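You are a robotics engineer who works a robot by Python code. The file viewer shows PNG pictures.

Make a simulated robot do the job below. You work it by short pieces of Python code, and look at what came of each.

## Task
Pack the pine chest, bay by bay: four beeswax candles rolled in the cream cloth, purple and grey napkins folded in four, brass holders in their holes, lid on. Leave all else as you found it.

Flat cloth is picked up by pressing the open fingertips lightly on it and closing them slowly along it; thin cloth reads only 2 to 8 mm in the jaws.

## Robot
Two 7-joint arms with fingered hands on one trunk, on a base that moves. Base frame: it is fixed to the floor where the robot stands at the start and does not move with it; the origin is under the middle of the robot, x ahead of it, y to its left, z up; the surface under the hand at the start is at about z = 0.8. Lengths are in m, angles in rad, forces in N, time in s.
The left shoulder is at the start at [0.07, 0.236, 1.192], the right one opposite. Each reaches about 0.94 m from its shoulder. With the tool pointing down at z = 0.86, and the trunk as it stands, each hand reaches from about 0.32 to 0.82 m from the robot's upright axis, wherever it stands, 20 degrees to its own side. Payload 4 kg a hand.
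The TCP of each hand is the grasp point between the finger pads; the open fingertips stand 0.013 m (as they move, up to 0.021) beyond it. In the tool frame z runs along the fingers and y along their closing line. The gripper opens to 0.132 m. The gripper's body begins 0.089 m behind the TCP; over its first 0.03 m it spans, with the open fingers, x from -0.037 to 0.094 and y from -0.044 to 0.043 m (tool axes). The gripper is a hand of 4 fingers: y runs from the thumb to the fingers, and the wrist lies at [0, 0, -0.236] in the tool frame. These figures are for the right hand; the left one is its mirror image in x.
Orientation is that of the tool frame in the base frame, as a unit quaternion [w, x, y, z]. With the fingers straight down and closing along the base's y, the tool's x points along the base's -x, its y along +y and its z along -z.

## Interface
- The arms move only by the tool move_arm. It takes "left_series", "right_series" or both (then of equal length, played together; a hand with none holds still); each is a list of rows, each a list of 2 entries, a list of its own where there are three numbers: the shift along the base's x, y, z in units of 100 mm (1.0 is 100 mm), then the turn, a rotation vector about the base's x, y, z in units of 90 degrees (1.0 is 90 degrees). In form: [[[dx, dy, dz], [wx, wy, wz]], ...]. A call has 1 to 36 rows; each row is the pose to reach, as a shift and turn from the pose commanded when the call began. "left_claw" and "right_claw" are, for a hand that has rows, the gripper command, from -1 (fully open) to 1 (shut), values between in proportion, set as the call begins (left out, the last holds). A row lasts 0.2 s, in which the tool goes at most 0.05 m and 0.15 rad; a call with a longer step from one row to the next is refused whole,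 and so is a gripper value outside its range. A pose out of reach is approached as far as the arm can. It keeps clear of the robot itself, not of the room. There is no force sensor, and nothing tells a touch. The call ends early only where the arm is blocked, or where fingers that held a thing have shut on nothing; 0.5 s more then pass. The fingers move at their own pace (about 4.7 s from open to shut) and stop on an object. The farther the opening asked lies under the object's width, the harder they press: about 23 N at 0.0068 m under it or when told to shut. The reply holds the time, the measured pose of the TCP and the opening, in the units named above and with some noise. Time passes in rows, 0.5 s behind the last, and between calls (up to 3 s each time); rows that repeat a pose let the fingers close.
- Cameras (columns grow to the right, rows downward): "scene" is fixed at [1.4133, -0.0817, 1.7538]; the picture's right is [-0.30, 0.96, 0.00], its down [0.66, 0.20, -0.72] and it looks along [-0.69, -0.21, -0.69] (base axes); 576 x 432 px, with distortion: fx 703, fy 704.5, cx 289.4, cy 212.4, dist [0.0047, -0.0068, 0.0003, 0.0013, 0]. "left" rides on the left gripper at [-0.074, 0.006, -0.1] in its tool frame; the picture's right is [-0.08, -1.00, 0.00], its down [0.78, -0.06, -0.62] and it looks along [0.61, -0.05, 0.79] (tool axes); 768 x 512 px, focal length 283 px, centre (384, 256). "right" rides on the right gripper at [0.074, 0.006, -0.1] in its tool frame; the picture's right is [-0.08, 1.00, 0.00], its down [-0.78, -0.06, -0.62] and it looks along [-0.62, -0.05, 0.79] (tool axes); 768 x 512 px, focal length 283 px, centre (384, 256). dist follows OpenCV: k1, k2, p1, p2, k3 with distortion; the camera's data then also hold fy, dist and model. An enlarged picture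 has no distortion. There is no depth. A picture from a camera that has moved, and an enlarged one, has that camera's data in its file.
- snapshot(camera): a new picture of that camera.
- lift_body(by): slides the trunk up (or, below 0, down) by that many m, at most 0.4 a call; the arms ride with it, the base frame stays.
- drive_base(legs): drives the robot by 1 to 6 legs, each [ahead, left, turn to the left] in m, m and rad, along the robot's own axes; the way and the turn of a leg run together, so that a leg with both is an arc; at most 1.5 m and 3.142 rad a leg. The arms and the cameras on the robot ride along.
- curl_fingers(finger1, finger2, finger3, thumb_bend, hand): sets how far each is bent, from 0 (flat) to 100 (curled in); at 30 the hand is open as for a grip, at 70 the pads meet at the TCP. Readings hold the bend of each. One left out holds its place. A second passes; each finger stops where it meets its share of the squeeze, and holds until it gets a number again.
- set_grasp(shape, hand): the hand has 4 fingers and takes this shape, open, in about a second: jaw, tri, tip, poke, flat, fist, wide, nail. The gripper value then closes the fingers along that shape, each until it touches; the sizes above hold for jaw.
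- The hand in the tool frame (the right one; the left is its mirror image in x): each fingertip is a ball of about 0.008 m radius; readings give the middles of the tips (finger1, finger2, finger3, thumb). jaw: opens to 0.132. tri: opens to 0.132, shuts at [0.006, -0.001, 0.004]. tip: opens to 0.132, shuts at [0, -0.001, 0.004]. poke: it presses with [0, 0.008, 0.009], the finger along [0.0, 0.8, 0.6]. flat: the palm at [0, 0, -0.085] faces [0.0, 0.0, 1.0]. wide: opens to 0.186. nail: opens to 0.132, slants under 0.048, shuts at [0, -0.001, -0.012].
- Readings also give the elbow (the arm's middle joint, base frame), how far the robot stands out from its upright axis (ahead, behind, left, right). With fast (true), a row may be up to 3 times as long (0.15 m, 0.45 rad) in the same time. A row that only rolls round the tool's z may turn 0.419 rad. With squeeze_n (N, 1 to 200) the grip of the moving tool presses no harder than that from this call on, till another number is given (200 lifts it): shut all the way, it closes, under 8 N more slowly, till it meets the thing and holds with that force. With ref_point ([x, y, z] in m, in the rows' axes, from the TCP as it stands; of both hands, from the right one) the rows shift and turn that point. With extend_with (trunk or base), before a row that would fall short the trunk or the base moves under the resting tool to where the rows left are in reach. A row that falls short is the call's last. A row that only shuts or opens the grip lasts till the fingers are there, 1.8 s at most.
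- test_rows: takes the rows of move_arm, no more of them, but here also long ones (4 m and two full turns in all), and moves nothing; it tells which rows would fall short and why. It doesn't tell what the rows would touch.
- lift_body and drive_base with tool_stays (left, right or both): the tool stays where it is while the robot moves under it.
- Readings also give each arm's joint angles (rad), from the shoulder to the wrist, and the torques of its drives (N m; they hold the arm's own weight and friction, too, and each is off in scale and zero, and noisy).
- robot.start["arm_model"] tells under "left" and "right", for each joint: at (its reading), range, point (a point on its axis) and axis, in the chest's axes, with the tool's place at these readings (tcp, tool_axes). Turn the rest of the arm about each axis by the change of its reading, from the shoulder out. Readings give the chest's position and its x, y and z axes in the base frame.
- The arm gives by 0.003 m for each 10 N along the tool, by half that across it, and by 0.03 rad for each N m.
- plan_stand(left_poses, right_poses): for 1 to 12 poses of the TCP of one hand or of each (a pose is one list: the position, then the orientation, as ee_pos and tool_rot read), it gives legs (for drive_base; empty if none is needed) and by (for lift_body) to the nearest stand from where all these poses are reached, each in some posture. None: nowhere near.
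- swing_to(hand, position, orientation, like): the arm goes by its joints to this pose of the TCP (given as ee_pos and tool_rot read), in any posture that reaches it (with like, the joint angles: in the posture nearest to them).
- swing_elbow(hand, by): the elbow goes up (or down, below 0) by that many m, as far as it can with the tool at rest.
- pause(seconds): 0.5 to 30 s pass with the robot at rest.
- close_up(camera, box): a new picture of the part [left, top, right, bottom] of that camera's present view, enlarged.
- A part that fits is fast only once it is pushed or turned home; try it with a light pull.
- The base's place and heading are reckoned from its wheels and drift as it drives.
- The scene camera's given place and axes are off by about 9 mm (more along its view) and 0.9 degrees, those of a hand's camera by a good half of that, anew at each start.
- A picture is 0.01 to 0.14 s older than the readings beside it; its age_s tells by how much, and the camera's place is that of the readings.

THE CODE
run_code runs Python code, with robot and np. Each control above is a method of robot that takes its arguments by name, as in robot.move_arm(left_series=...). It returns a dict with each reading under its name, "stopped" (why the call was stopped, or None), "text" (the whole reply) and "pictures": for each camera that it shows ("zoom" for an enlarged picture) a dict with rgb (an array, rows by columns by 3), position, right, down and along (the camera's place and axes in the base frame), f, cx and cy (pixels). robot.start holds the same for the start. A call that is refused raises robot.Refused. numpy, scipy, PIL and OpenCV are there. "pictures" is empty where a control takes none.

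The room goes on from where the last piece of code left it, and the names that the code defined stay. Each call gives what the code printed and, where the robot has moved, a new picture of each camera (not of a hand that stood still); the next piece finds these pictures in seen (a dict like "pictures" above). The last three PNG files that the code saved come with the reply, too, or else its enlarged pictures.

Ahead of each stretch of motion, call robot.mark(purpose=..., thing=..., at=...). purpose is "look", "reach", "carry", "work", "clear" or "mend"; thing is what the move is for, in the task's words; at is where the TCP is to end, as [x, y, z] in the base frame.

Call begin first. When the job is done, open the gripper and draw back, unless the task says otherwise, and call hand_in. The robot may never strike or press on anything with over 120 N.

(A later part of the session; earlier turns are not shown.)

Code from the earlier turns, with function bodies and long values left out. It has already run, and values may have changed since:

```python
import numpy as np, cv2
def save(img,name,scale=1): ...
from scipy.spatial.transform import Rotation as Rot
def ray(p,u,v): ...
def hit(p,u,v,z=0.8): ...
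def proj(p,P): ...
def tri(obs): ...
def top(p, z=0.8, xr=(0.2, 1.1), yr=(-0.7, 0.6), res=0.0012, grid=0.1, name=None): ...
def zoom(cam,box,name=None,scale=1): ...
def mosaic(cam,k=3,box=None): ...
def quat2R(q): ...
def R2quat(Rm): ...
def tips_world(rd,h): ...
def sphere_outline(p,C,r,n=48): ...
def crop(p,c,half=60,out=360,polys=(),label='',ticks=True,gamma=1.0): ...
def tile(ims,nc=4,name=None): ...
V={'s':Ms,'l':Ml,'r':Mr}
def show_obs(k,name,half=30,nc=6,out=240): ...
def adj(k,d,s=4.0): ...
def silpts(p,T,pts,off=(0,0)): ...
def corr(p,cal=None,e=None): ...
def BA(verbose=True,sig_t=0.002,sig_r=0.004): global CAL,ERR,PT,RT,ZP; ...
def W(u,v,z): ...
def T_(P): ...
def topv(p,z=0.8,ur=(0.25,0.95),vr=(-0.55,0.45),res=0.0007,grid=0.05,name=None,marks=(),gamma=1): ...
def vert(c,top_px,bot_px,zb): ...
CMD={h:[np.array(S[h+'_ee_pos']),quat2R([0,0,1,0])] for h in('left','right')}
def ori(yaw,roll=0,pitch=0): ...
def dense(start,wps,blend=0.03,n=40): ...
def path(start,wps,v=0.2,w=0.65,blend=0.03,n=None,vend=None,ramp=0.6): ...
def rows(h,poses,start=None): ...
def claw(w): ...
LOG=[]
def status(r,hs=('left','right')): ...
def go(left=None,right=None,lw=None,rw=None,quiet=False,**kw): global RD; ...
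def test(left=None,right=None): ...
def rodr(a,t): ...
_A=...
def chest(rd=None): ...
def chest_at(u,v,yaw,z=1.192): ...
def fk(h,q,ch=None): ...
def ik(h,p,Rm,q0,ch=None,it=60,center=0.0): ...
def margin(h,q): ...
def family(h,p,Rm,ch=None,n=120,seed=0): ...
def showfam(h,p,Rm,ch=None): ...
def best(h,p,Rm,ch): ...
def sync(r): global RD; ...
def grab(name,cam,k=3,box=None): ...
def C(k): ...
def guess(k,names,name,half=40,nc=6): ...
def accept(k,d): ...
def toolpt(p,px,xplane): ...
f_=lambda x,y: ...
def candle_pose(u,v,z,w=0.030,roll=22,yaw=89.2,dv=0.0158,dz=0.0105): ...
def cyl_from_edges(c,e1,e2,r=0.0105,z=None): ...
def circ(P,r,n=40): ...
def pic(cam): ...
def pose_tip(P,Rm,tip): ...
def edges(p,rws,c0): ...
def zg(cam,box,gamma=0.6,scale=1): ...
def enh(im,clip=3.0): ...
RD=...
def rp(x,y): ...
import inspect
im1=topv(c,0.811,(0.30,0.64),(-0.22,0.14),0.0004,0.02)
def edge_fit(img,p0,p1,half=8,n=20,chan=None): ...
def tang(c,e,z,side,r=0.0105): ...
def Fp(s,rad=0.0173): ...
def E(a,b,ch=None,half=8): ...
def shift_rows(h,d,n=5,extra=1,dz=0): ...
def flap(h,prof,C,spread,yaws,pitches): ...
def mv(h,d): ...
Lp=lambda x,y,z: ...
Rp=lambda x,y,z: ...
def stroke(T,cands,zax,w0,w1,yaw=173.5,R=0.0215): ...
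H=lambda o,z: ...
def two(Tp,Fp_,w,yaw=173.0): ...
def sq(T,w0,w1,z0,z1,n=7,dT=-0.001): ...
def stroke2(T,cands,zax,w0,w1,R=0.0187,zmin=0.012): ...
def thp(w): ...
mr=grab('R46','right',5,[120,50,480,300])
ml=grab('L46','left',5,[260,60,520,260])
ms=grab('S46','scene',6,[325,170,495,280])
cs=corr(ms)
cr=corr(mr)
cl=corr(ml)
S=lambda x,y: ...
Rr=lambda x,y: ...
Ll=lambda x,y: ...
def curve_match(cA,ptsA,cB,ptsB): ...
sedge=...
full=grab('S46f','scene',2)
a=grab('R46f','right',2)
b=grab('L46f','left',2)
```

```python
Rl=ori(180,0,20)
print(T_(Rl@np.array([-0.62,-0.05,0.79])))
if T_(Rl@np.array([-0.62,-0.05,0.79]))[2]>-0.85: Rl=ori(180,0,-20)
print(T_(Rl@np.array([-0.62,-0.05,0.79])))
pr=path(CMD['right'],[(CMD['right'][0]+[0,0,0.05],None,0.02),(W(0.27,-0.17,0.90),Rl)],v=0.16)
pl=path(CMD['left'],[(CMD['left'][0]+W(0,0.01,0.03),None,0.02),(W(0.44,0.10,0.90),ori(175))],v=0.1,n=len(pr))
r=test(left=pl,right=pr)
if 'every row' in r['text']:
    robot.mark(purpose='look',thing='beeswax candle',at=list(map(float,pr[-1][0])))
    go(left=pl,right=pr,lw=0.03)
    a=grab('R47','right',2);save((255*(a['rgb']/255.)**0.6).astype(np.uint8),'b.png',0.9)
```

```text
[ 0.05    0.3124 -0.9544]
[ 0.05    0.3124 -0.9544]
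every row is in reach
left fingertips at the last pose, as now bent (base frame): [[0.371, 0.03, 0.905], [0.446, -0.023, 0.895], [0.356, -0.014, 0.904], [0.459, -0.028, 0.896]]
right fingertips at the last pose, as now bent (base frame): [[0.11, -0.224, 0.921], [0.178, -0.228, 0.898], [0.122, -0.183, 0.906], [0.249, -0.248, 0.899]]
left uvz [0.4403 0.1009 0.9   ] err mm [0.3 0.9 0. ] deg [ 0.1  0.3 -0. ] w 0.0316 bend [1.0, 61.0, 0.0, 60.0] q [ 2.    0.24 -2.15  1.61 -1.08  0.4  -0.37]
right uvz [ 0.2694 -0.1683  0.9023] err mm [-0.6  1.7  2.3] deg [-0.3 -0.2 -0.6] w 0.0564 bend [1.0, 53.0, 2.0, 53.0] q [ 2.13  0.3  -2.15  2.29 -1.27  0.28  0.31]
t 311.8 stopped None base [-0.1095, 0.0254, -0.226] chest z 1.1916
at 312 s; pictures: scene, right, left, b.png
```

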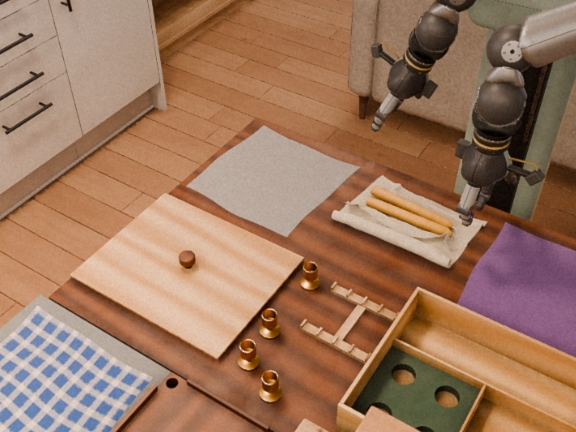

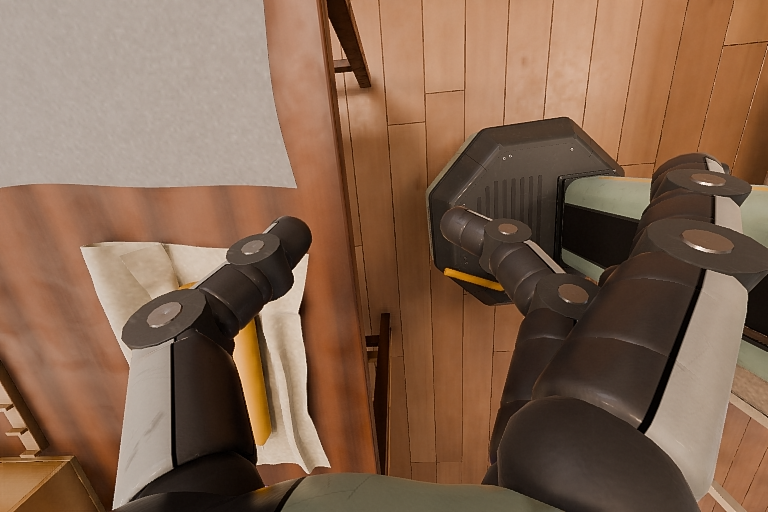

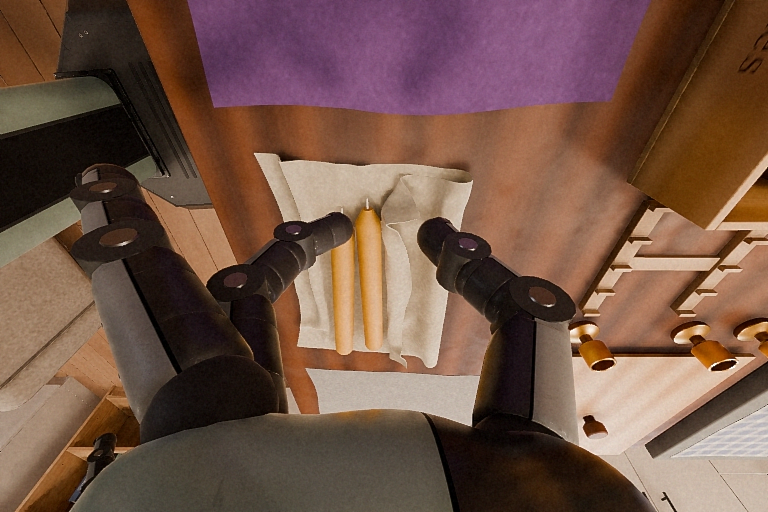

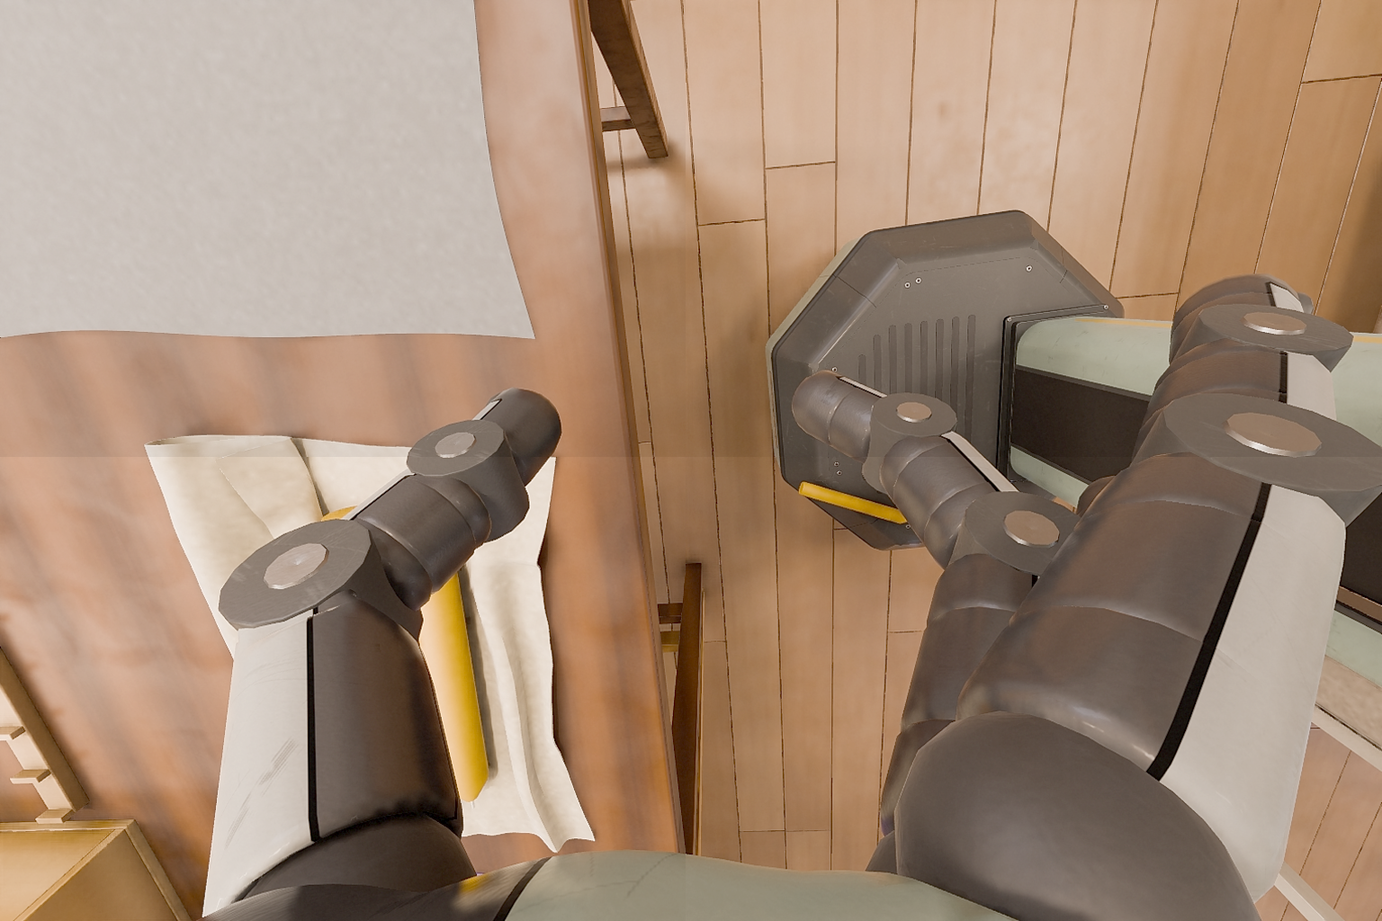

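```python
CMD['right']=[np.array(RD['right_ee_pos']),quat2R(RD['right_tool_rot'])]
m=grab('R47z','right',6,[420,230,548,316]);save((255*(m['rgb']/255.)**0.6).astype(np.uint8),'a.png',1.6)
print(m['rgb'].shape,T_(corr(m)['position']))
b=grab('L47z','left',4,[0,0,260,260]);save((255*(b['rgb']/255.)**0.5).astype(np.uint8),'b.png',0.9)
print(RD['text'])
```

```text
(516, 768, 3) [ 0.2601 -0.1976  1.0188]
time_s: 311.8
left_ee_pos: [0.451, -0.0244, 0.9]
left_tool_rot: [-0.001, -0.566, 0.824, 0.003]
left_width: 0.0316
left_shape: tip
left_bend: [1.0, 61.0, 0.0, 60.0]
left_fingertips: [[-0.0235, 0.1023, -0.0119], [0.0002, 0.0223, 0.0051], [0.0228, 0.103, -0.0117], [-0.0006, -0.0254, 0.0035]]
left_joint angles: [2.002, 0.236, -2.155, 1.606, -1.084, 0.405, -0.368]
left_joint torques: [23.08, 0.63, 6.55, -3.22, -0.06, 0.02, 0.06]
left_elbow: [0.337, 0.222, 1.3198]
right_ee_pos: [0.2126, -0.236, 0.9023]
right_tool_rot: [-0.14, -0.588, 0.789, -0.107]
right_width: 0.0564
right_shape: tip
right_bend: [1.0, 53.0, 2.0, 53.0]
right_fingertips: [[0.0227, 0.1019, -0.0127], [0.0004, 0.0357, 0.0048], [-0.024, 0.1023, -0.0125], [0.0002, -0.0386, 0.0037]]
right_joint angles: [2.133, 0.297, -2.154, 2.293, -1.274, 0.276, 0.309]
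right_joint torques: [15.38, 0.62, 5.83, -1.24, -0.77, 0.23, -0.08]
right_elbow: [0.1799, -0.3609, 1.3591]
left joints allow a turn about the tool's z of: [2.793, -3.491]
right joints allow a turn about the tool's z of: [2.618, -3.316]
trunk travel left (down, up): [-0.671, 0.269]
robot x, y, heading: [-0.1095, 0.0254, -0.226]
stands out: [0.62, 0.29, 0.37, 0.39]
chest position: [-0.1034, 0.0242, 1.1916]
chest axes: [[0.9748, -0.2229, -0.0038], [0.2229, 0.9748, 0.0], [0.0037, -0.0009, 1.0]]
at 312 s; pictures: a.png, b.png
```

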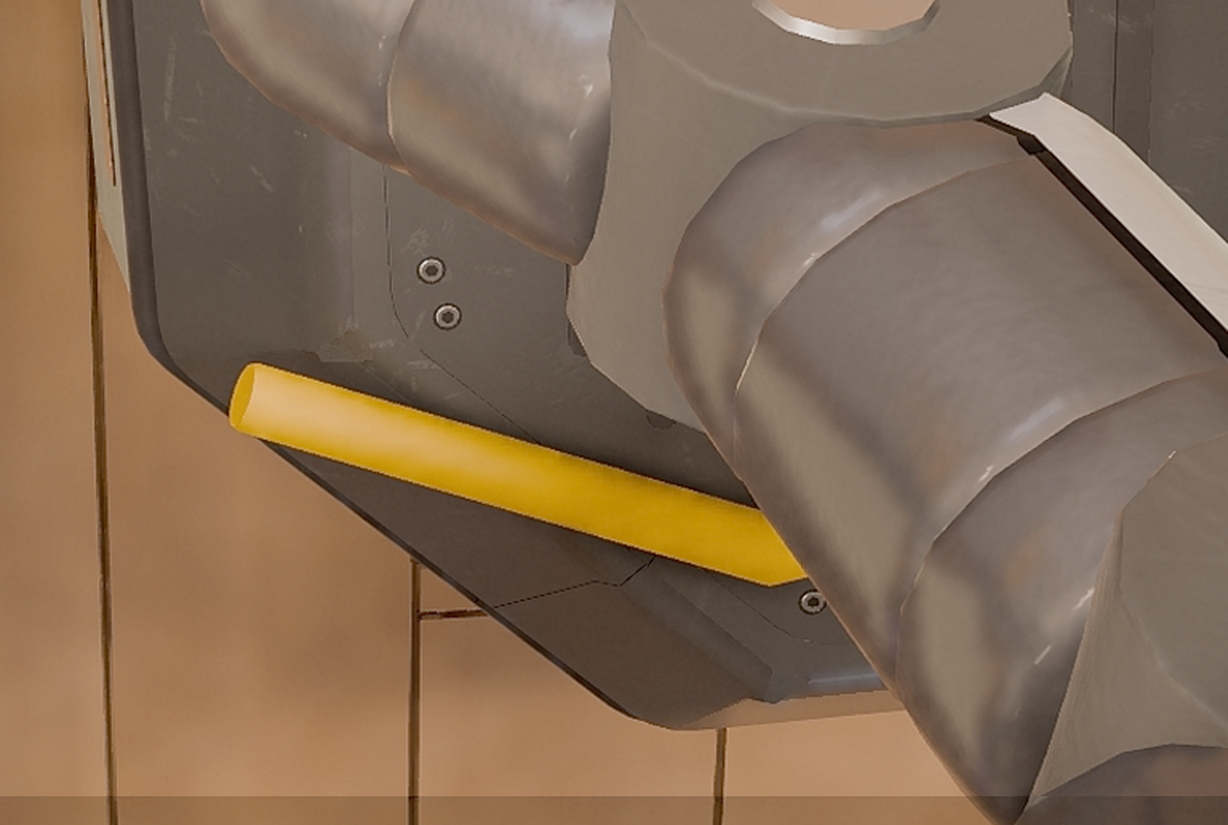

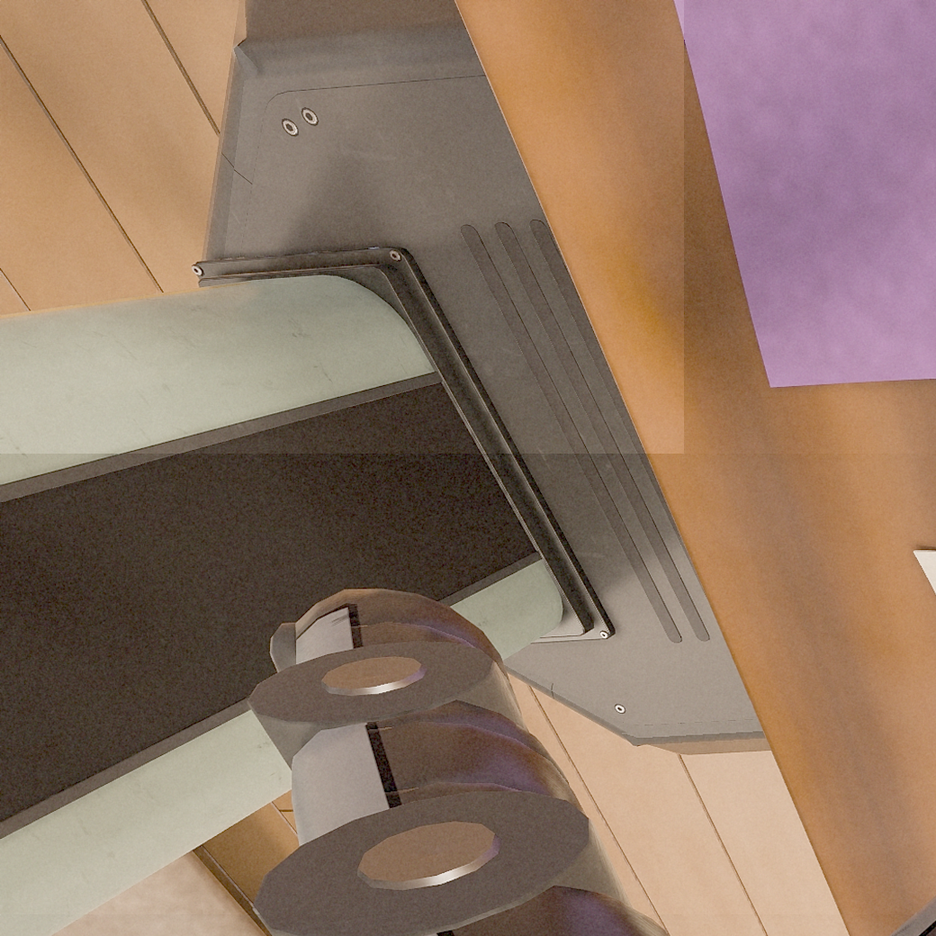

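```python
c=corr(m);k=1/1.6
e1=edge_fit(m['rgb'],(262*k,365*k),(750*k,508*k),half=5,chan=lambda g:g[...,0]);e2=edge_fit(m['rgb'],(250*k,435*k),(760*k,583*k),half=5,chan=lambda g:g[...,0])
P,ax=cyl_from_edges(c,e1,e2);print(T_(P),T_(ax))
ca=corr(a);cb=corr(b)
X,res=tri([(ca,1029/0.9,268/0.9),(cb,620/0.9,709/0.9)]);print('screw',T_(X),res)
X,res=tri([(ca,1006/0.9,320/0.9),(cb,604/0.9,634/0.9)]);print('col screw',T_(X),res)
for z in(0.24,0.26,0.28,0.30):
    print(z,'butt',T_(hit(c,243*k,398*k,z)).round(3),'shoulder',T_(hit(c,782*k,552*k,z)).round(3), np.linalg.norm(hit(c,243*k,398*k,z)-hit(c,782*k,552*k,z)))
def onaxis(px):
    o,d=ray(c,*px);A=np.stack([d,-ax],1);t=np.linalg.lstsq(A,P-o,rcond=None)[0];return T_(P+ax*t[1])
print(onaxis((243*k,398*k)),onaxis((782*k,552*k)))
print('legs',T_(hit(ca,655/0.9,155/0.9,0)),T_(hit(ca,693/0.9,565/0.9,0)))
save(crop(m,(340,300),260,700,polys=[e1,e2]),'a.png')
```

```text
[0.3317 0.0277 0.2586] [-0.9349  0.3544  0.017 ]
screw [-0.1945 -0.1976  0.2372] [0.000308682648656721, 0.00030868264865670854]
col screw [-0.1654 -0.1289  0.2493] [0.0018589174516824806, 0.0018589174516824118]
0.24 butt [0.128 0.113 0.24 ] shoulder [-0.036  0.175  0.24 ] 0.17544475139722535
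0.26 butt [0.132 0.105 0.26 ] shoulder [-0.028  0.166  0.26 ] 0.17093943380706184
0.28 butt [0.135 0.097 0.28 ] shoulder [-0.021  0.156  0.28 ] 0.1664341162168983
0.3 butt [0.138 0.089 0.3  ] shoulder [-0.013  0.146  0.3  ] 0.1619287986267348
[0.1317 0.1035 0.2623] [-0.0263  0.1635  0.2651]
legs [ 0.3356 -0.4385  0.    ] [0.332  0.3769 0.    ]
at 312 s; pictures: a.png
```

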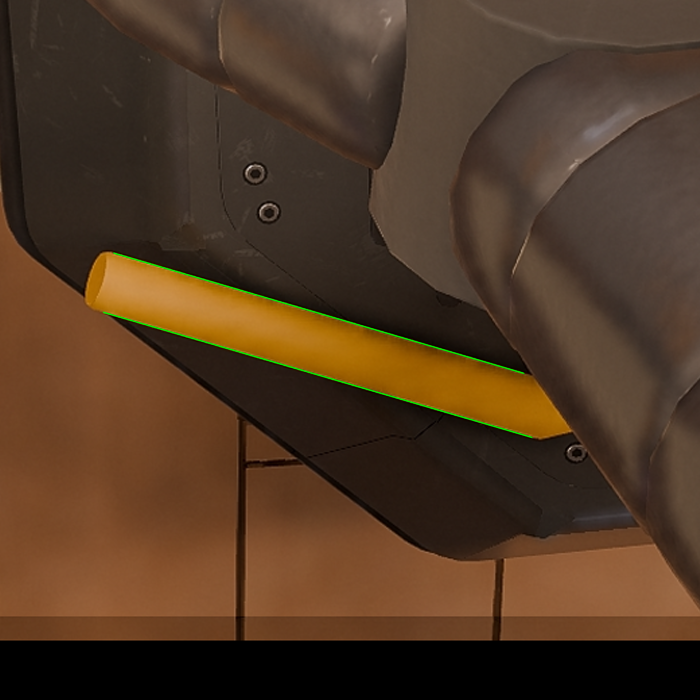

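```python
Cc=W(0.048,0.136,0.263)
for yaw,roll,pitch in((69,0,0),(69,-20,0),(249,0,0),(69,0,20),(69,-35,0)):
    Rg=ori(yaw,roll,pitch)
    try:
        r=robot.plan_stand(left_poses=[list(map(float,Cc))+list(map(float,R2quat(Rg)))]);print(yaw,roll,pitch,{k:v for k,v in r.items() if k!='pictures'} if isinstance(r,dict) else r)
    except Exception as e: print(e)
for z in(1.1,1.0,0.9,0.8):
    ch=chest_at(-0.106,-0.005,3,z)
    f=family('left',Cc,ori(69,0,0),ch,n=25)
    print(z,[(np.round(q,2).tolist(),round(margin('left',q),2)) for q in f][:6])
save(im1,'a.png',0.1)
```

```text
69 0 0 {'stopped': None, 'text': 'legs: [[-0.15, 0.0, 0.0]]\nby: -0.2', 'legs': [[-0.15, 0.0, 0.0]], 'by': -0.2}
69 -20 0 {'stopped': None, 'text': 'legs: [[-0.075, -0.075, 0.0]]\nby: -0.2', 'legs': [[-0.075, -0.075, 0.0]], 'by': -0.2}
249 0 0 {'stopped': None, 'text': 'legs: [[0.0, -0.15, 0.0]]\nby: -0.2', 'legs': [[0.0, -0.15, 0.0]], 'by': -0.2}
69 0 20 {'stopped': None, 'text': 'legs: [[0.0, -0.15, 0.0]]\nby: -0.2', 'legs': [[0.0, -0.15, 0.0]], 'by': -0.2}
69 -35 0 {'stopped': None, 'text': 'legs: [[-0.075, -0.075, 0.0]]\nby: -0.3', 'legs': [[-0.075, -0.075, 0.0]], 'by': -0.3}
1.1 [([-0.44, -0.38, 0.19, 1.19, 0.32, -0.65, 0.61], 0.02), ([-0.25, 0.29, -0.82, 1.21, -0.01, -0.82, 2.02], 0.7), ([-0.1, 0.39, -1.09, 1.2, -0.12, -0.81, 2.37], 0.63), ([0.23, 0.43, -1.64, 1.19, -0.27, -0.73, 2.97], 0.03), ([0.48, 0.34, -2.08, 1.19, -0.32, -0.64, -2.87], 0.14)]
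1.0 [([-0.67, -0.37, -0.04, 1.65, 0.51, -0.89, 0.54], 0.03), ([-0.33, 0.49, -0.85, 1.67, -0.1, -1.09, 2.19], 0.81), ([-0.08, 0.6, -1.16, 1.66, -0.32, -1.05, 2.66], 0.34), ([0.44, 0.59, -1.82, 1.65, -0.51, -0.92, -2.93], 0.07)]
0.9 [([-0.6, 0.36, -0.68, 2.02, 0.52, -1.31, 1.39], 0.49), ([-0.42, 0.57, -0.73, 2.03, -0.4, -1.32, 2.43], 0.49), ([-0.22, 0.64, -0.88, 2.0, -0.77, -1.28, 2.93], 0.08), ([0.16, 0.71, -1.3, 1.99, -0.98, -1.16, -2.84], 0.16), ([2.79, 2.54, 2.37, 2.02, -0.56, -1.31, 2.63], 0.02), ([2.94, 2.49, 2.24, 2.0, -0.8, -1.27, 2.98], 0.02)]
0.8 [([-0.72, -0.09, -0.05, 2.3, -1.38, -1.67, 2.51], 0.08), ([-0.65, 0.43, -0.51, 2.34, -0.31, -1.58, 2.12], 0.17), ([0.91, 0.5, -1.99, 2.3, -1.43, -0.91, -1.69], 0.03), ([1.22, 0.28, -2.35, 2.32, -1.09, -0.83, -1.59], 0.2), ([2.95, 2.43, 1.9, 2.33, 0.84, -1.61, 1.64], 0.02)]
at 312 s; pictures: scene, a.png
```

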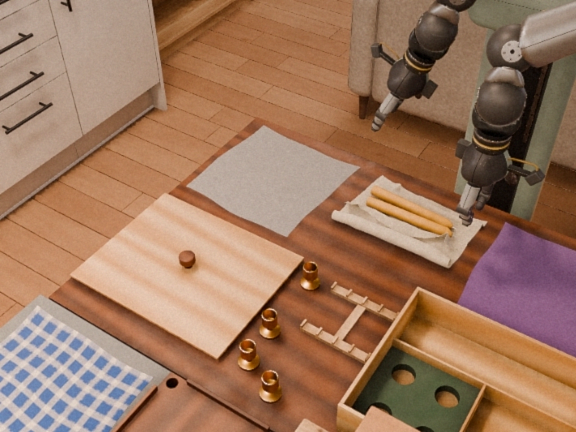

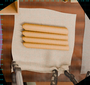

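```python
def ps(P,Rg,h='left'):
    try:
        r=robot.plan_stand(**{h+'_poses':[list(map(float,P))+list(map(float,R2quat(Rg)))]});return r.get('legs'),r.get('by')
    except Exception as e: return str(e)[:80]
for nm,uv in(('mid',(0.048,0.136)),('butt',(0.115,0.110))):
    for z in(0.265,0.275,0.285,0.30,0.33,0.38):
        print(nm,z,ps(W(*uv,z),ori(69)),ps(W(*uv,z),ori(69,0,-25)))
save(im1,'a.png',0.1)
```

```text
mid 0.265 ([[-0.15, 0.0, 0.0]], -0.2) ([[-0.15, 0.0, 0.0]], -0.2)
mid 0.275 ([], -0.2) ([], -0.2)
mid 0.285 ([], -0.2) ([], -0.2)
mid 0.3 ([], -0.1) ([], -0.2)
mid 0.33 ([], -0.1) ([], -0.1)
mid 0.38 ([], -0.1) ([], -0.1)
butt 0.265 ([[-0.075, 0.0, 0.0]], -0.2) ([[-0.075, 0.0, 0.0]], -0.2)
butt 0.275 ([], -0.2) ([], -0.2)
butt 0.285 ([], -0.2) ([], -0.2)
butt 0.3 ([], -0.2) ([], -0.2)
butt 0.33 ([], -0.1) ([], -0.1)
butt 0.38 ([], -0.1) ([], -0.1)
at 312 s; pictures: scene, a.png
```

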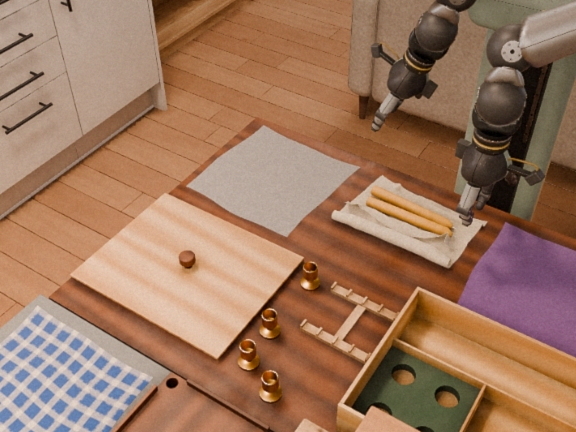

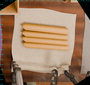

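```python
def minz(uv,Rg):
    lo,hi=0.24,0.30
    for _ in range(6):
        mid=(lo+hi)/2;r=ps(W(*uv,mid),Rg)
        if r[0]==[]: hi=mid
        else: lo=mid
    return round(hi,4)
for Rg,nm in((ori(69),'flat'),(ori(69,10),'roll10'),(ori(69,-8),'roll-8'),(ori(69,0,-25),'p-25'),(ori(249),'249')):
    print(nm,minz((0.048,0.136),Rg),minz((0.11,0.112),Rg))
save(im1,'a.png',0.1)
```

```text
flat 0.2728 0.2728
roll10 0.2775 0.2775
roll-8 0.2756 0.2756
p-25 0.2738 0.2747
249 0.2728 0.2728
at 312 s; pictures: scene, a.png
```

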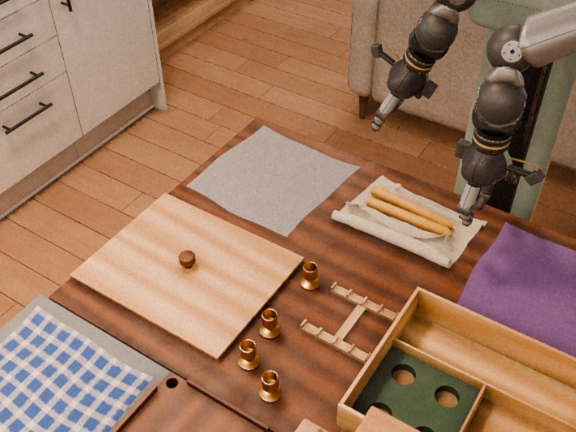

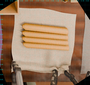

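```python
c31=corr(V['L31'])
for px in((0,245),(65,335),(0,330)): print('white',[T_(hit(c31,px[0]*3,px[1]*3,z)).round(2) for z in(0.8,0.75)])
for px in((1310,710),(1380,765),(1280,890)): print('frame',[T_(hit(ca,px[0]/0.9,px[1]/0.9,z)).round(2) for z in(0.0,0.2,0.45)])
print('floor bottom of view',[T_(hit(ca,x/0.9,900/0.9,0)).round(2) for x in(700,870)])
wps=[(W(0.28,0.33,0.91),ori(175),0.08),(W(0.13,0.47,0.86),ori(170),0.08),(W(0.10,0.42,0.65),ori(140),0.08),(W(0.07,0.22,0.52),ori(90),0.05),(W(0.048,0.136,0.47),ori(69))]
pl=path(CMD['left'],wps,v=0.22,w=0.7)
print(len(pl));r=test(left=pl[:36])
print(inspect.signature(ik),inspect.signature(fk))
save(V['L31']['rgb'],'a.png',0.4)
```

```text
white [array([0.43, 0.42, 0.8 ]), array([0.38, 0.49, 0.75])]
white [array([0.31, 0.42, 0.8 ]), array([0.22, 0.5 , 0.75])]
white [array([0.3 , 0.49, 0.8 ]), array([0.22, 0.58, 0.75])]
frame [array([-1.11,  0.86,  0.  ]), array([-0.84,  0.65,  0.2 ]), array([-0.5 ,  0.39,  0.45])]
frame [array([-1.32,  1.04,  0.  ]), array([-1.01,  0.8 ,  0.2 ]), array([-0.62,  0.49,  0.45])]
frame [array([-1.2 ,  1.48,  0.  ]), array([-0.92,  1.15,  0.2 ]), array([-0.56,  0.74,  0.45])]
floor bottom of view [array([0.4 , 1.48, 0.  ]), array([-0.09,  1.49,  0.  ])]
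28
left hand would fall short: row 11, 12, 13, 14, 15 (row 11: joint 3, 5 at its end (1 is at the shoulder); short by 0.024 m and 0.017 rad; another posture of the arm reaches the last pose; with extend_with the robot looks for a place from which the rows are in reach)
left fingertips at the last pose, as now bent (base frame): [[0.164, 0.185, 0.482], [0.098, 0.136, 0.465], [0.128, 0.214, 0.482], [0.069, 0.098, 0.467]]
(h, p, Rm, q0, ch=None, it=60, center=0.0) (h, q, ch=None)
at 312 s; pictures: scene, a.png
```

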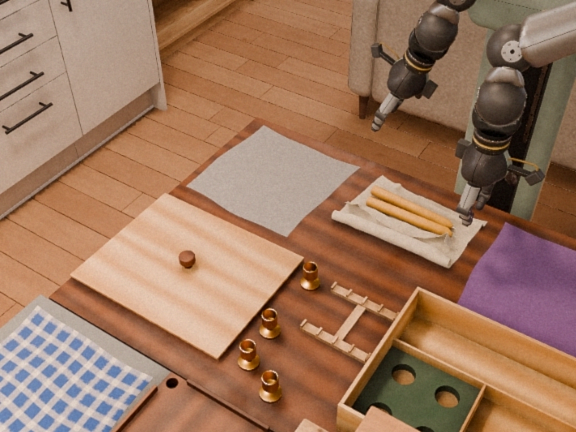

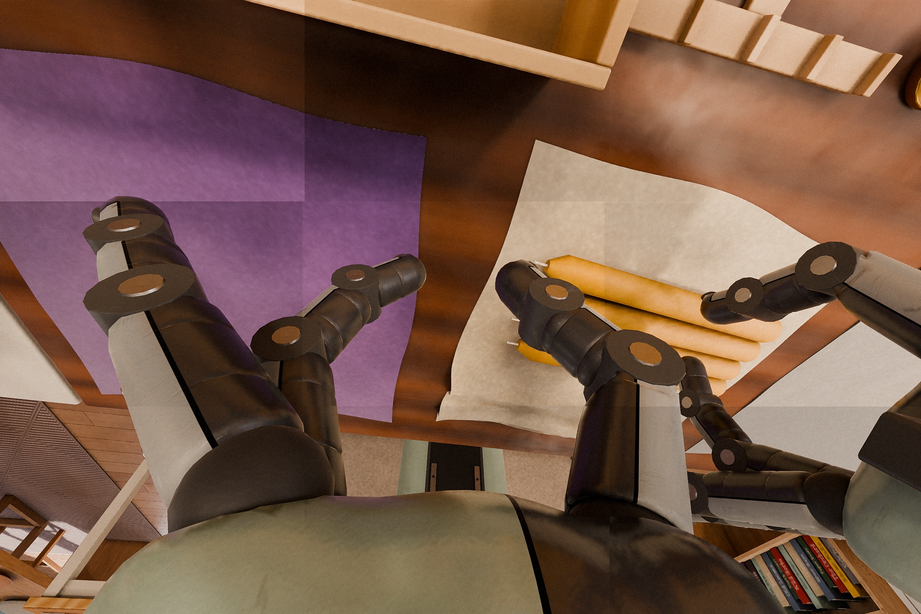

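```python
chn=(np.array(RD['chest position']),np.array(RD['chest axes']).T)
q0=np.array(RD['left_joint angles'])
for yaw in(69,249):
    f=family('left',W(0.048,0.136,0.47),ori(yaw),chn,n=30)
    print(yaw,[(np.round(q,2).tolist(),round(margin('left',q),2)) for q in f])
save(im1,'a.png',0.1)
```

```text
69 [([-0.69, -0.36, -0.07, 1.71, 0.56, -0.93, 0.51], 0.04), ([-0.66, -0.03, -0.34, 1.71, 0.47, -1.04, 0.99], 0.37), ([-0.33, 0.52, -0.86, 1.73, -0.14, -1.13, 2.24], 0.76), ([-0.1, 0.62, -1.12, 1.72, -0.35, -1.09, 2.67], 0.34), ([0.39, 0.63, -1.72, 1.71, -0.55, -0.97, -2.98], 0.03)]
249 [([-0.69, -0.26, -0.16, 1.71, 0.55, -0.96, -2.49], 0.14), ([-0.58, 0.21, -0.53, 1.73, 0.29, -1.11, -1.7], 0.57), ([-0.36, 0.49, -0.82, 1.73, -0.1, -1.13, -0.98], 0.78), ([-0.06, 0.63, -1.17, 1.72, -0.38, -1.08, -0.41], 0.79), ([0.64, 0.54, -2.05, 1.71, -0.56, -0.88, 0.47], 0.52), ([0.91, 0.28, -2.48, 1.71, -0.5, -0.76, 0.88], 0.08)]
at 312 s; pictures: a.png
```

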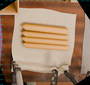

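```python
from scipy.optimize import minimize
from scipy.interpolate import CubicSpline
Rc=ori(249)
qe,e=ik('left',W(0.048,0.136,0.47),Rc,[0.3,0.62,-1.6,1.72,-0.5,-1.0,0.05],chn);print(qe.round(2),e)
HP=np.array([[0,0,0.005],[0,0.1,-0.01],[0,-0.04,0.005],[-0.074,0,-0.1],[0,0,-0.12],[0.0,0,-0.236]]);HR=np.array([0.015,0.035,0.015,0.03,0.06,0.06])
def clear_table(p,Rm,extra=None):
    P=T_(p+HP@Rm.T) if False else np.array([T_(x) for x in p+HP@Rm.T])
    du=0.298-P[:,0];dz=P[:,2]-0.825
    d=np.where((du>0)&(dz>0),np.hypot(du,dz),np.maximum(du,dz))-HR
    return d.min()
def spl(qa,qv,qb,n=30):
    cs_=CubicSpline([0,0.45,1],[qa,qv,qb],bc_type='natural');return cs_(np.linspace(0,1,n))
lo,hi=_A['left']['rng'].T
def cost(qv):
    Q=spl(q0,qv,qe,16);c=0;pp=None
    for q in Q:
        p,Rm,pts,_=fk('left',q,chn);t=T_(p)
        c+=400*max(0,0.045-clear_table(p,Rm))**2*10+5*np.sum(np.maximum(0,0.3-np.minimum(q-lo,hi-q))**2)
        for x in(p,pts[5],pts[3]):
            tt=T_(x);c+=200*max(0,0.27-np.hypot(tt[0]+0.13,tt[1]))**2*(tt[2]>0.6)
        if pp is not None: c+=8*np.sum((p-pp[0])**2)+0.3*Rot.from_matrix(Rm@pp[1].T).magnitude()**2
        pp=(p,Rm)
    return c+0.2*np.sum(np.diff(Q,axis=0)**2)
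res=minimize(cost,[1.4,0.9,-1.9,2.0,-0.9,-0.2,-0.2],method='L-BFGS-B',options=dict(maxiter=60));qv=res.x;print(qv.round(2),res.fun)
Q=spl(q0,qv,qe,13)
for q in Q:
    p,Rm,pts,_=fk('left',q,chn);print(T_(p).round(3),'z',T_(Rm[:,2]).round(2),'elbow',T_(pts[3]).round(2),'clr',round(clear_table(p,Rm),3))
wps=[fk('left',q,chn)[:2]+(0.02,) for q in spl(q0,qv,qe,13)[1:-1]]+[(W(0.048,0.136,0.47),Rc)]
pl=path(CMD['left'],wps,v=0.21,w=0.65);print(len(pl));r=test(left=pl[:36])
save(im1,'a.png',0.1)
```

```text
[ 0.29  0.65 -1.6   1.71 -0.53 -0.99  0.05] 2.456557202448599e-06
[-0.77  2.26 -0.43  2.47 -1.25  1.83  0.25] 7.232334835957749
[0.437 0.102 0.902] z [-0.  0. -1.] elbow [0.26 0.31 1.32] clr 0.052
[0.191 0.088 0.857] z [-0.68 -0.56 -0.48] elbow [0.2  0.46 1.12] clr 0.034
[0.065 0.172 0.928] z [-0.58 -0.8   0.12] elbow [0.03 0.56 1.09] clr 0.062
[-0.008  0.25   1.019] z [-0.38 -0.86  0.33] elbow [-0.05  0.58  1.2 ] clr 0.186
[-0.031  0.271  1.098] z [-0.31 -0.86  0.41] elbow [-0.01  0.56  1.3 ] clr 0.251
[-0.036  0.263  1.136] z [-0.33 -0.81  0.48] elbow [0.08 0.53 1.33] clr 0.264
[-0.059  0.262  1.137] z [-0.4  -0.76  0.52] elbow [0.12 0.51 1.31] clr 0.264
[-0.105  0.274  1.103] z [-0.52 -0.72  0.45] elbow [0.11 0.53 1.29] clr 0.268
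[-0.161  0.286  1.017] z [-0.65 -0.73  0.21] elbow [0.06 0.56 1.27] clr 0.278
[-0.196  0.284  0.871] z [-0.66 -0.73 -0.17] elbow [-0.02  0.58  1.22] clr 0.29
[-0.182  0.257  0.693] z [-0.54 -0.63 -0.56] elbow [-0.08  0.58  1.12] clr 0.294
[-0.105  0.201  0.539] z [-0.35 -0.38 -0.86] elbow [-0.07  0.52  0.99] clr 0.26
[0.048 0.136 0.47 ] z [-0.  0. -1.] elbow [0.02 0.42 0.91] clr 0.19
51
left hand would fall short: row 27, 28, 29, 30 (row 27: the arm would meet the robot's body; short by 0.007 m and 0.105 rad; another posture of the arm reaches the last pose; with extend_with the robot looks for a place from which the rows are in reach)
left fingertips at the last pose, as now bent (base frame): [[-0.073, 0.271, 0.961], [-0.104, 0.307, 0.892], [-0.053, 0.249, 0.926], [-0.118, 0.343, 0.863]]
at 312 s; pictures: scene, a.png
```

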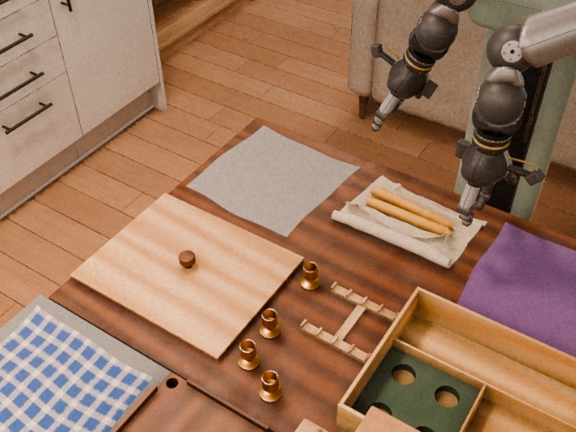

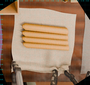

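```python
wps=[(W(0.27,0.19,0.90),ori(185,8),0.06),(W(0.15,0.24,0.85),ori(195,18),0.06),(W(0.10,0.22,0.68),ori(220,12),0.08),(W(0.048,0.136,0.47),ori(249))]
pl=path(CMD['left'],wps,v=0.21,w=0.65);print(len(pl));r=test(left=pl[:36])
q=q0.copy()
for p,Rm in pl[::2]:
    q,e=ik('left',p,Rm,q,chn,it=25,center=0.1);pts=fk('left',q,chn)[2]
    print(T_(p).round(3),q.round(2),round(e,4),'wrist',T_(pts[5]).round(2),'elbow',T_(pts[3]).round(2),'clr',round(clear_table(p,Rm),3))
save(im1,'a.png',0.1)
```

```text
21
every row is in reach
left fingertips at the last pose, as now bent (base frame): [[0.005, 0.05, 0.482], [0.07, 0.099, 0.465], [0.041, 0.021, 0.482], [0.099, 0.138, 0.467]]
[0.437 0.102 0.9  ] [ 1.93  0.27 -2.05  1.59 -1.19  0.34 -0.41] 0.0 wrist [0.44 0.1  1.14] elbow [0.27 0.32 1.3 ] clr 0.05
[0.387 0.128 0.9  ] [ 1.93  0.4  -2.    1.78 -1.24  0.3  -0.3 ] 0.0 wrist [0.4  0.13 1.14] elbow [0.26 0.36 1.3 ] clr 0.053
[0.315 0.166 0.9  ] [ 1.94  0.58 -1.98  2.04 -1.27  0.29 -0.15] 0.0 wrist [0.34 0.17 1.13] elbow [0.23 0.42 1.29] clr 0.051
[0.243 0.201 0.887] [ 1.91  0.75 -1.97  2.25 -1.3   0.27 -0.03] 0.0 wrist [0.28 0.21 1.12] elbow [0.2  0.47 1.27] clr 0.038
[0.174 0.229 0.855] [ 1.79  0.93 -1.96  2.38 -1.32  0.22  0.03] 0.0 wrist [0.24 0.24 1.08] elbow [0.16 0.51 1.23] clr 0.074
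[0.132 0.233 0.788] [ 1.52  1.02 -1.94  2.42 -1.27 -0.05  0.15] 0.0 wrist [0.19 0.26 1.02] elbow [0.14 0.53 1.17] clr 0.097
[0.109 0.222 0.711] [ 1.17  1.03 -1.87  2.34 -1.17 -0.36  0.21] 0.0 wrist [0.15 0.25 0.94] elbow [0.12 0.53 1.1 ] clr 0.106
[0.089 0.201 0.634] [ 0.84  0.95 -1.77  2.2  -1.05 -0.63  0.24] 0.0 wrist [0.12 0.23 0.87] elbow [0.1  0.51 1.03] clr 0.126
[0.07  0.172 0.56 ] [ 0.54  0.83 -1.64  2.01 -0.9  -0.85  0.21] 0.0 wrist [0.08 0.19 0.8 ] elbow [0.06 0.48 0.97] clr 0.153
[0.053 0.144 0.491] [ 0.3   0.7  -1.55  1.78 -0.62 -0.99  0.06] 0.0 wrist [0.06 0.15 0.73] elbow [0.02 0.44 0.92] clr 0.182
[0.048 0.136 0.47 ] [ 0.21  0.65 -1.49  1.71 -0.5  -1.02 -0.05] 0.0 wrist [0.05 0.14 0.71] elbow [0.   0.42 0.9 ] clr 0.19
at 312 s; pictures: scene, a.png
```

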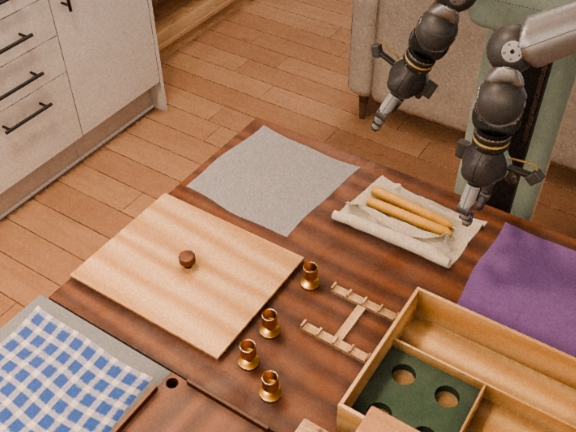

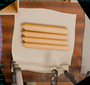

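```python
robot.mark(purpose='mend',thing='beeswax candle',at=list(map(float,W(0.048,0.136,0.33))))
down_wps=wps
go(left=pl)
keepR=list(CMD['right'])
r=robot.lift_body(by=-0.14,tool_stays='right');print(r['stopped']);sync(r);status(r)
ml=grab('L48','left',3);save((255*(ml['rgb']/255.)**0.7).astype(np.uint8),'a.png',0.5)
```

```text
left uvz [0.0487 0.1364 0.47  ] err mm [0.7 0.4 0. ] deg [0.1 0.3 0.2] w 0.0316 bend [1.0, 61.0, 0.0, 60.0] q [ 0.69  0.51 -2.12  1.71 -0.56 -0.86  0.54]
t 317.0 stopped None base [-0.1095, 0.0254, -0.226] chest z 1.1917
None
left uvz [0.0493 0.1365 0.3307] err mm [0. 0. 0.] deg [0. 0. 0.] w 0.0316 bend [1.0, 61.0, 0.0, 60.0] q [ 0.69  0.5  -2.12  1.71 -0.57 -0.86  0.55]
right uvz [ 0.2695 -0.1683  0.9033] err mm [0. 0. 0.] deg [0. 0. 0.] w 0.0564 bend [1.0, 53.0, 2.0, 53.0] q [ 2.45  0.39 -2.    2.28 -1.4   0.66  0.13]
t 319.5 stopped None base [-0.1095, 0.0254, -0.226] chest z 1.0519
at 319 s; pictures: scene, left, a.png
```

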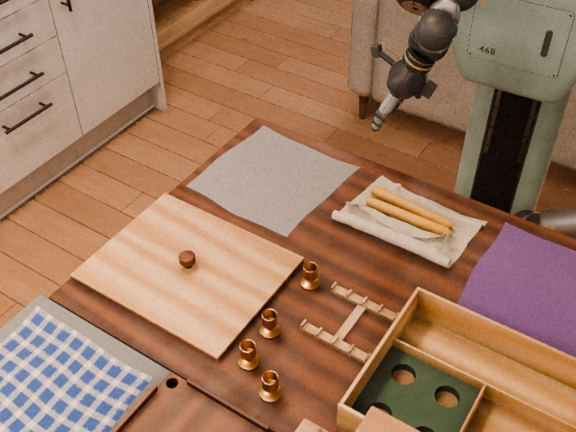

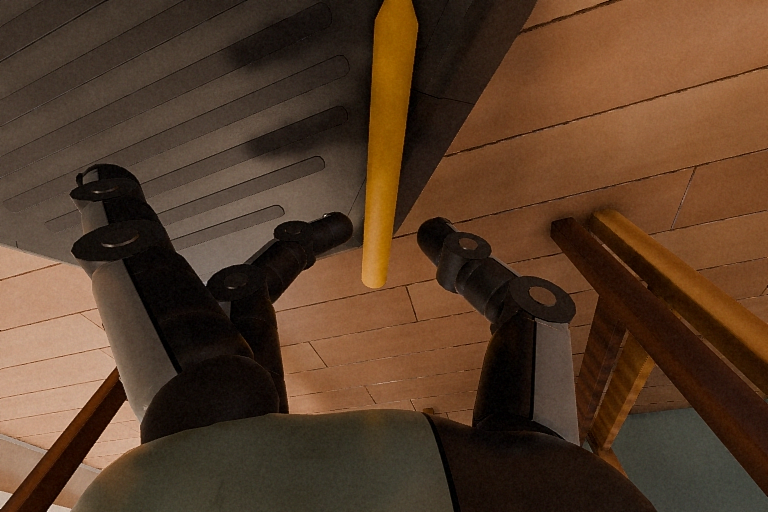

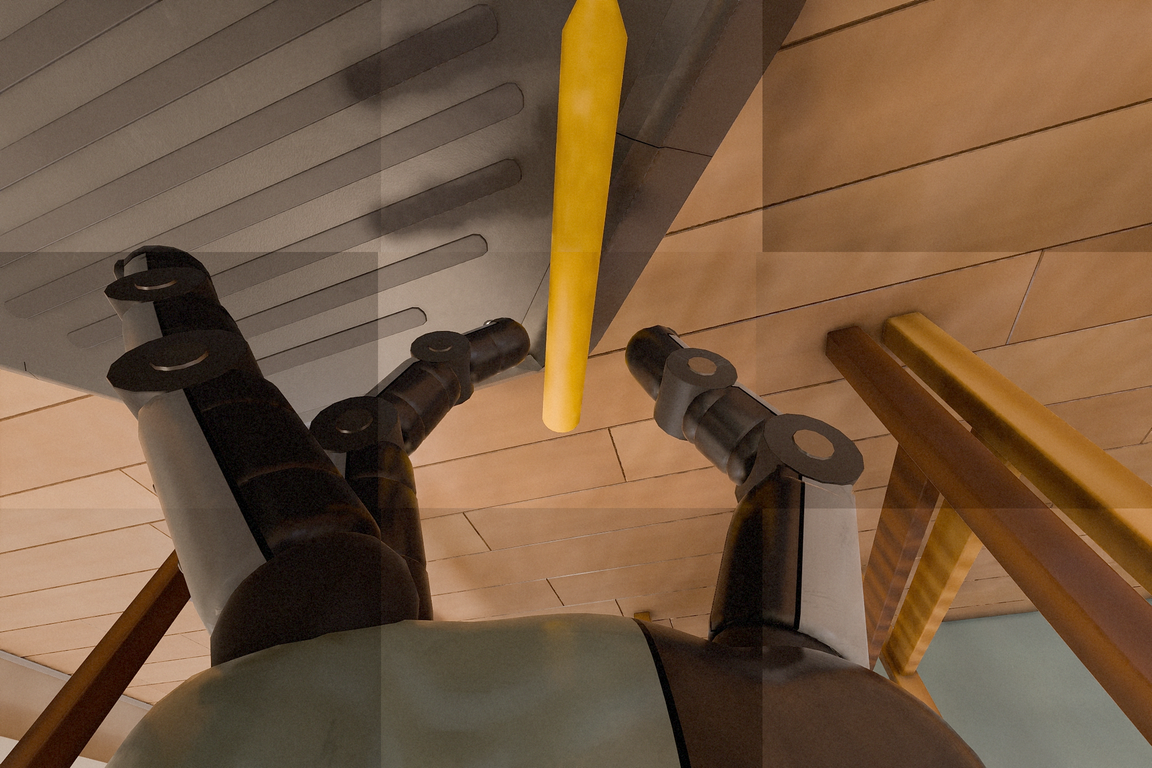

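```python
c=corr(ml)
e1=edge_fit(ml['rgb'],(1122,90),(1087,800),half=8,chan=lambda g:g[...,0]);e2=edge_fit(ml['rgb'],(1253,90),(1165,800),half=8,chan=lambda g:g[...,0]-g[...,2])
P,ax=cyl_from_edges(c,e1,e2)
bt=onaxis((1123,838));sh=onaxis((1190,72));print(bt,sh,np.linalg.norm(bt-sh),T_(ax))
dirc=(sh-bt)/np.linalg.norm(sh-bt);mid=bt+dirc*0.088;print('mid',mid,np.degrees(np.arctan2(dirc[1],dirc[0])))
yawc=np.degrees(np.arctan2(dirc[1],dirc[0]))+90
for z in(0.276,0.272,0.268,0.264):
    r=robot.test_rows(left_series=rows('left',[(W(mid[0],mid[1],z),ori(yawc))]));print(z,r['text'].split('\n')[0])
save(crop(ml,(1150,450),450,700,polys=[e1,e2],gamma=0.7),'a.png')
```

```text
[0.1312 0.1028 0.2639] [-0.024   0.1636  0.2646] 0.16664040027890606 [-0.9311  0.3647  0.004 ]
mid [0.0492 0.1349 0.2642] 158.60980302516208
0.276 every row is in reach
0.272 every row is in reach
0.268 left hand would fall short: row 1 (row 1: the arm would meet the robot's body; short by 0.007 m and 0.0 rad; no clear posture reaches the last pose from here; it does with the base -0.141 m ahead and 0.141 to the left; with extend_with the robot looks for a place from which the rows are in reach)
0.264 left hand would fall short: row 1 (row 1: the arm would meet the robot's body; short by 0.011 m and 0.0 rad; no clear posture reaches the last pose from here; it does with the base -0.141 m ahead and 0.141 to the left; with extend_with the robot looks for a place from which the rows are in reach)
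at 319 s; pictures: scene, a.png
```

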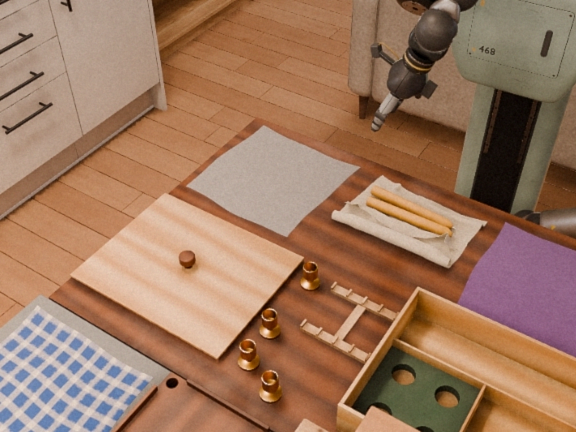

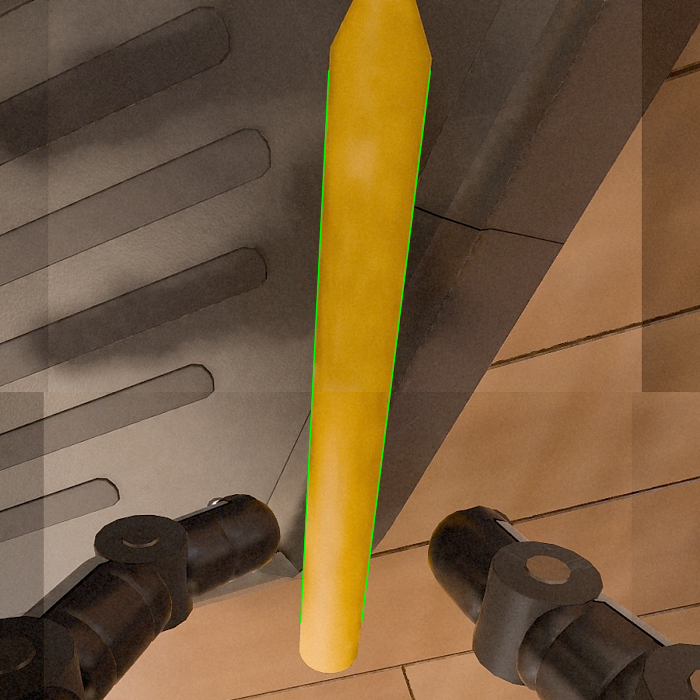

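```python
Rg=ori(yawc);g=(W(mid[0],mid[1],0.2722)+Rg@np.array([0,0.0005,0]),Rg)
robot.mark(purpose='mend',thing='beeswax candle',at=list(map(float,g[0])))
r=robot.set_grasp(shape='jaw',hand='left');RD=r
pl=path(CMD['left'],[(g[0]+[0,0,0.022],Rg)],n=15)+path((g[0]+[0,0,0.022],Rg),[(g[0]+[0,0,0.001],Rg)],n=6)
go(left=pl,lw=0.032)
ml=grab('L49','left',3);c=corr(ml)
print(T_(tips_world(RD,'left')))
save(crop(ml,(1150,600),500,800,gamma=0.6),'a.png')
```

```text
left uvz [0.0481 0.1336 0.2736] err mm [-0.9 -0.8  0.4] deg [-0.  -0.2  0. ] w 0.0328 bend [61.0, 60.0, 61.0, 60.0] q [ 0.62  0.42 -2.17  1.48 -0.42 -0.76  0.44]
t 327.1 stopped None base [-0.1095, 0.0254, -0.226] chest z 1.0522
[[0.0175 0.1203 0.2688]
 [0.0401 0.1117 0.2693]
 [0.0611 0.1028 0.2682]
 [0.058  0.1579 0.271 ]]
at 327 s; pictures: scene, left, a.png
```

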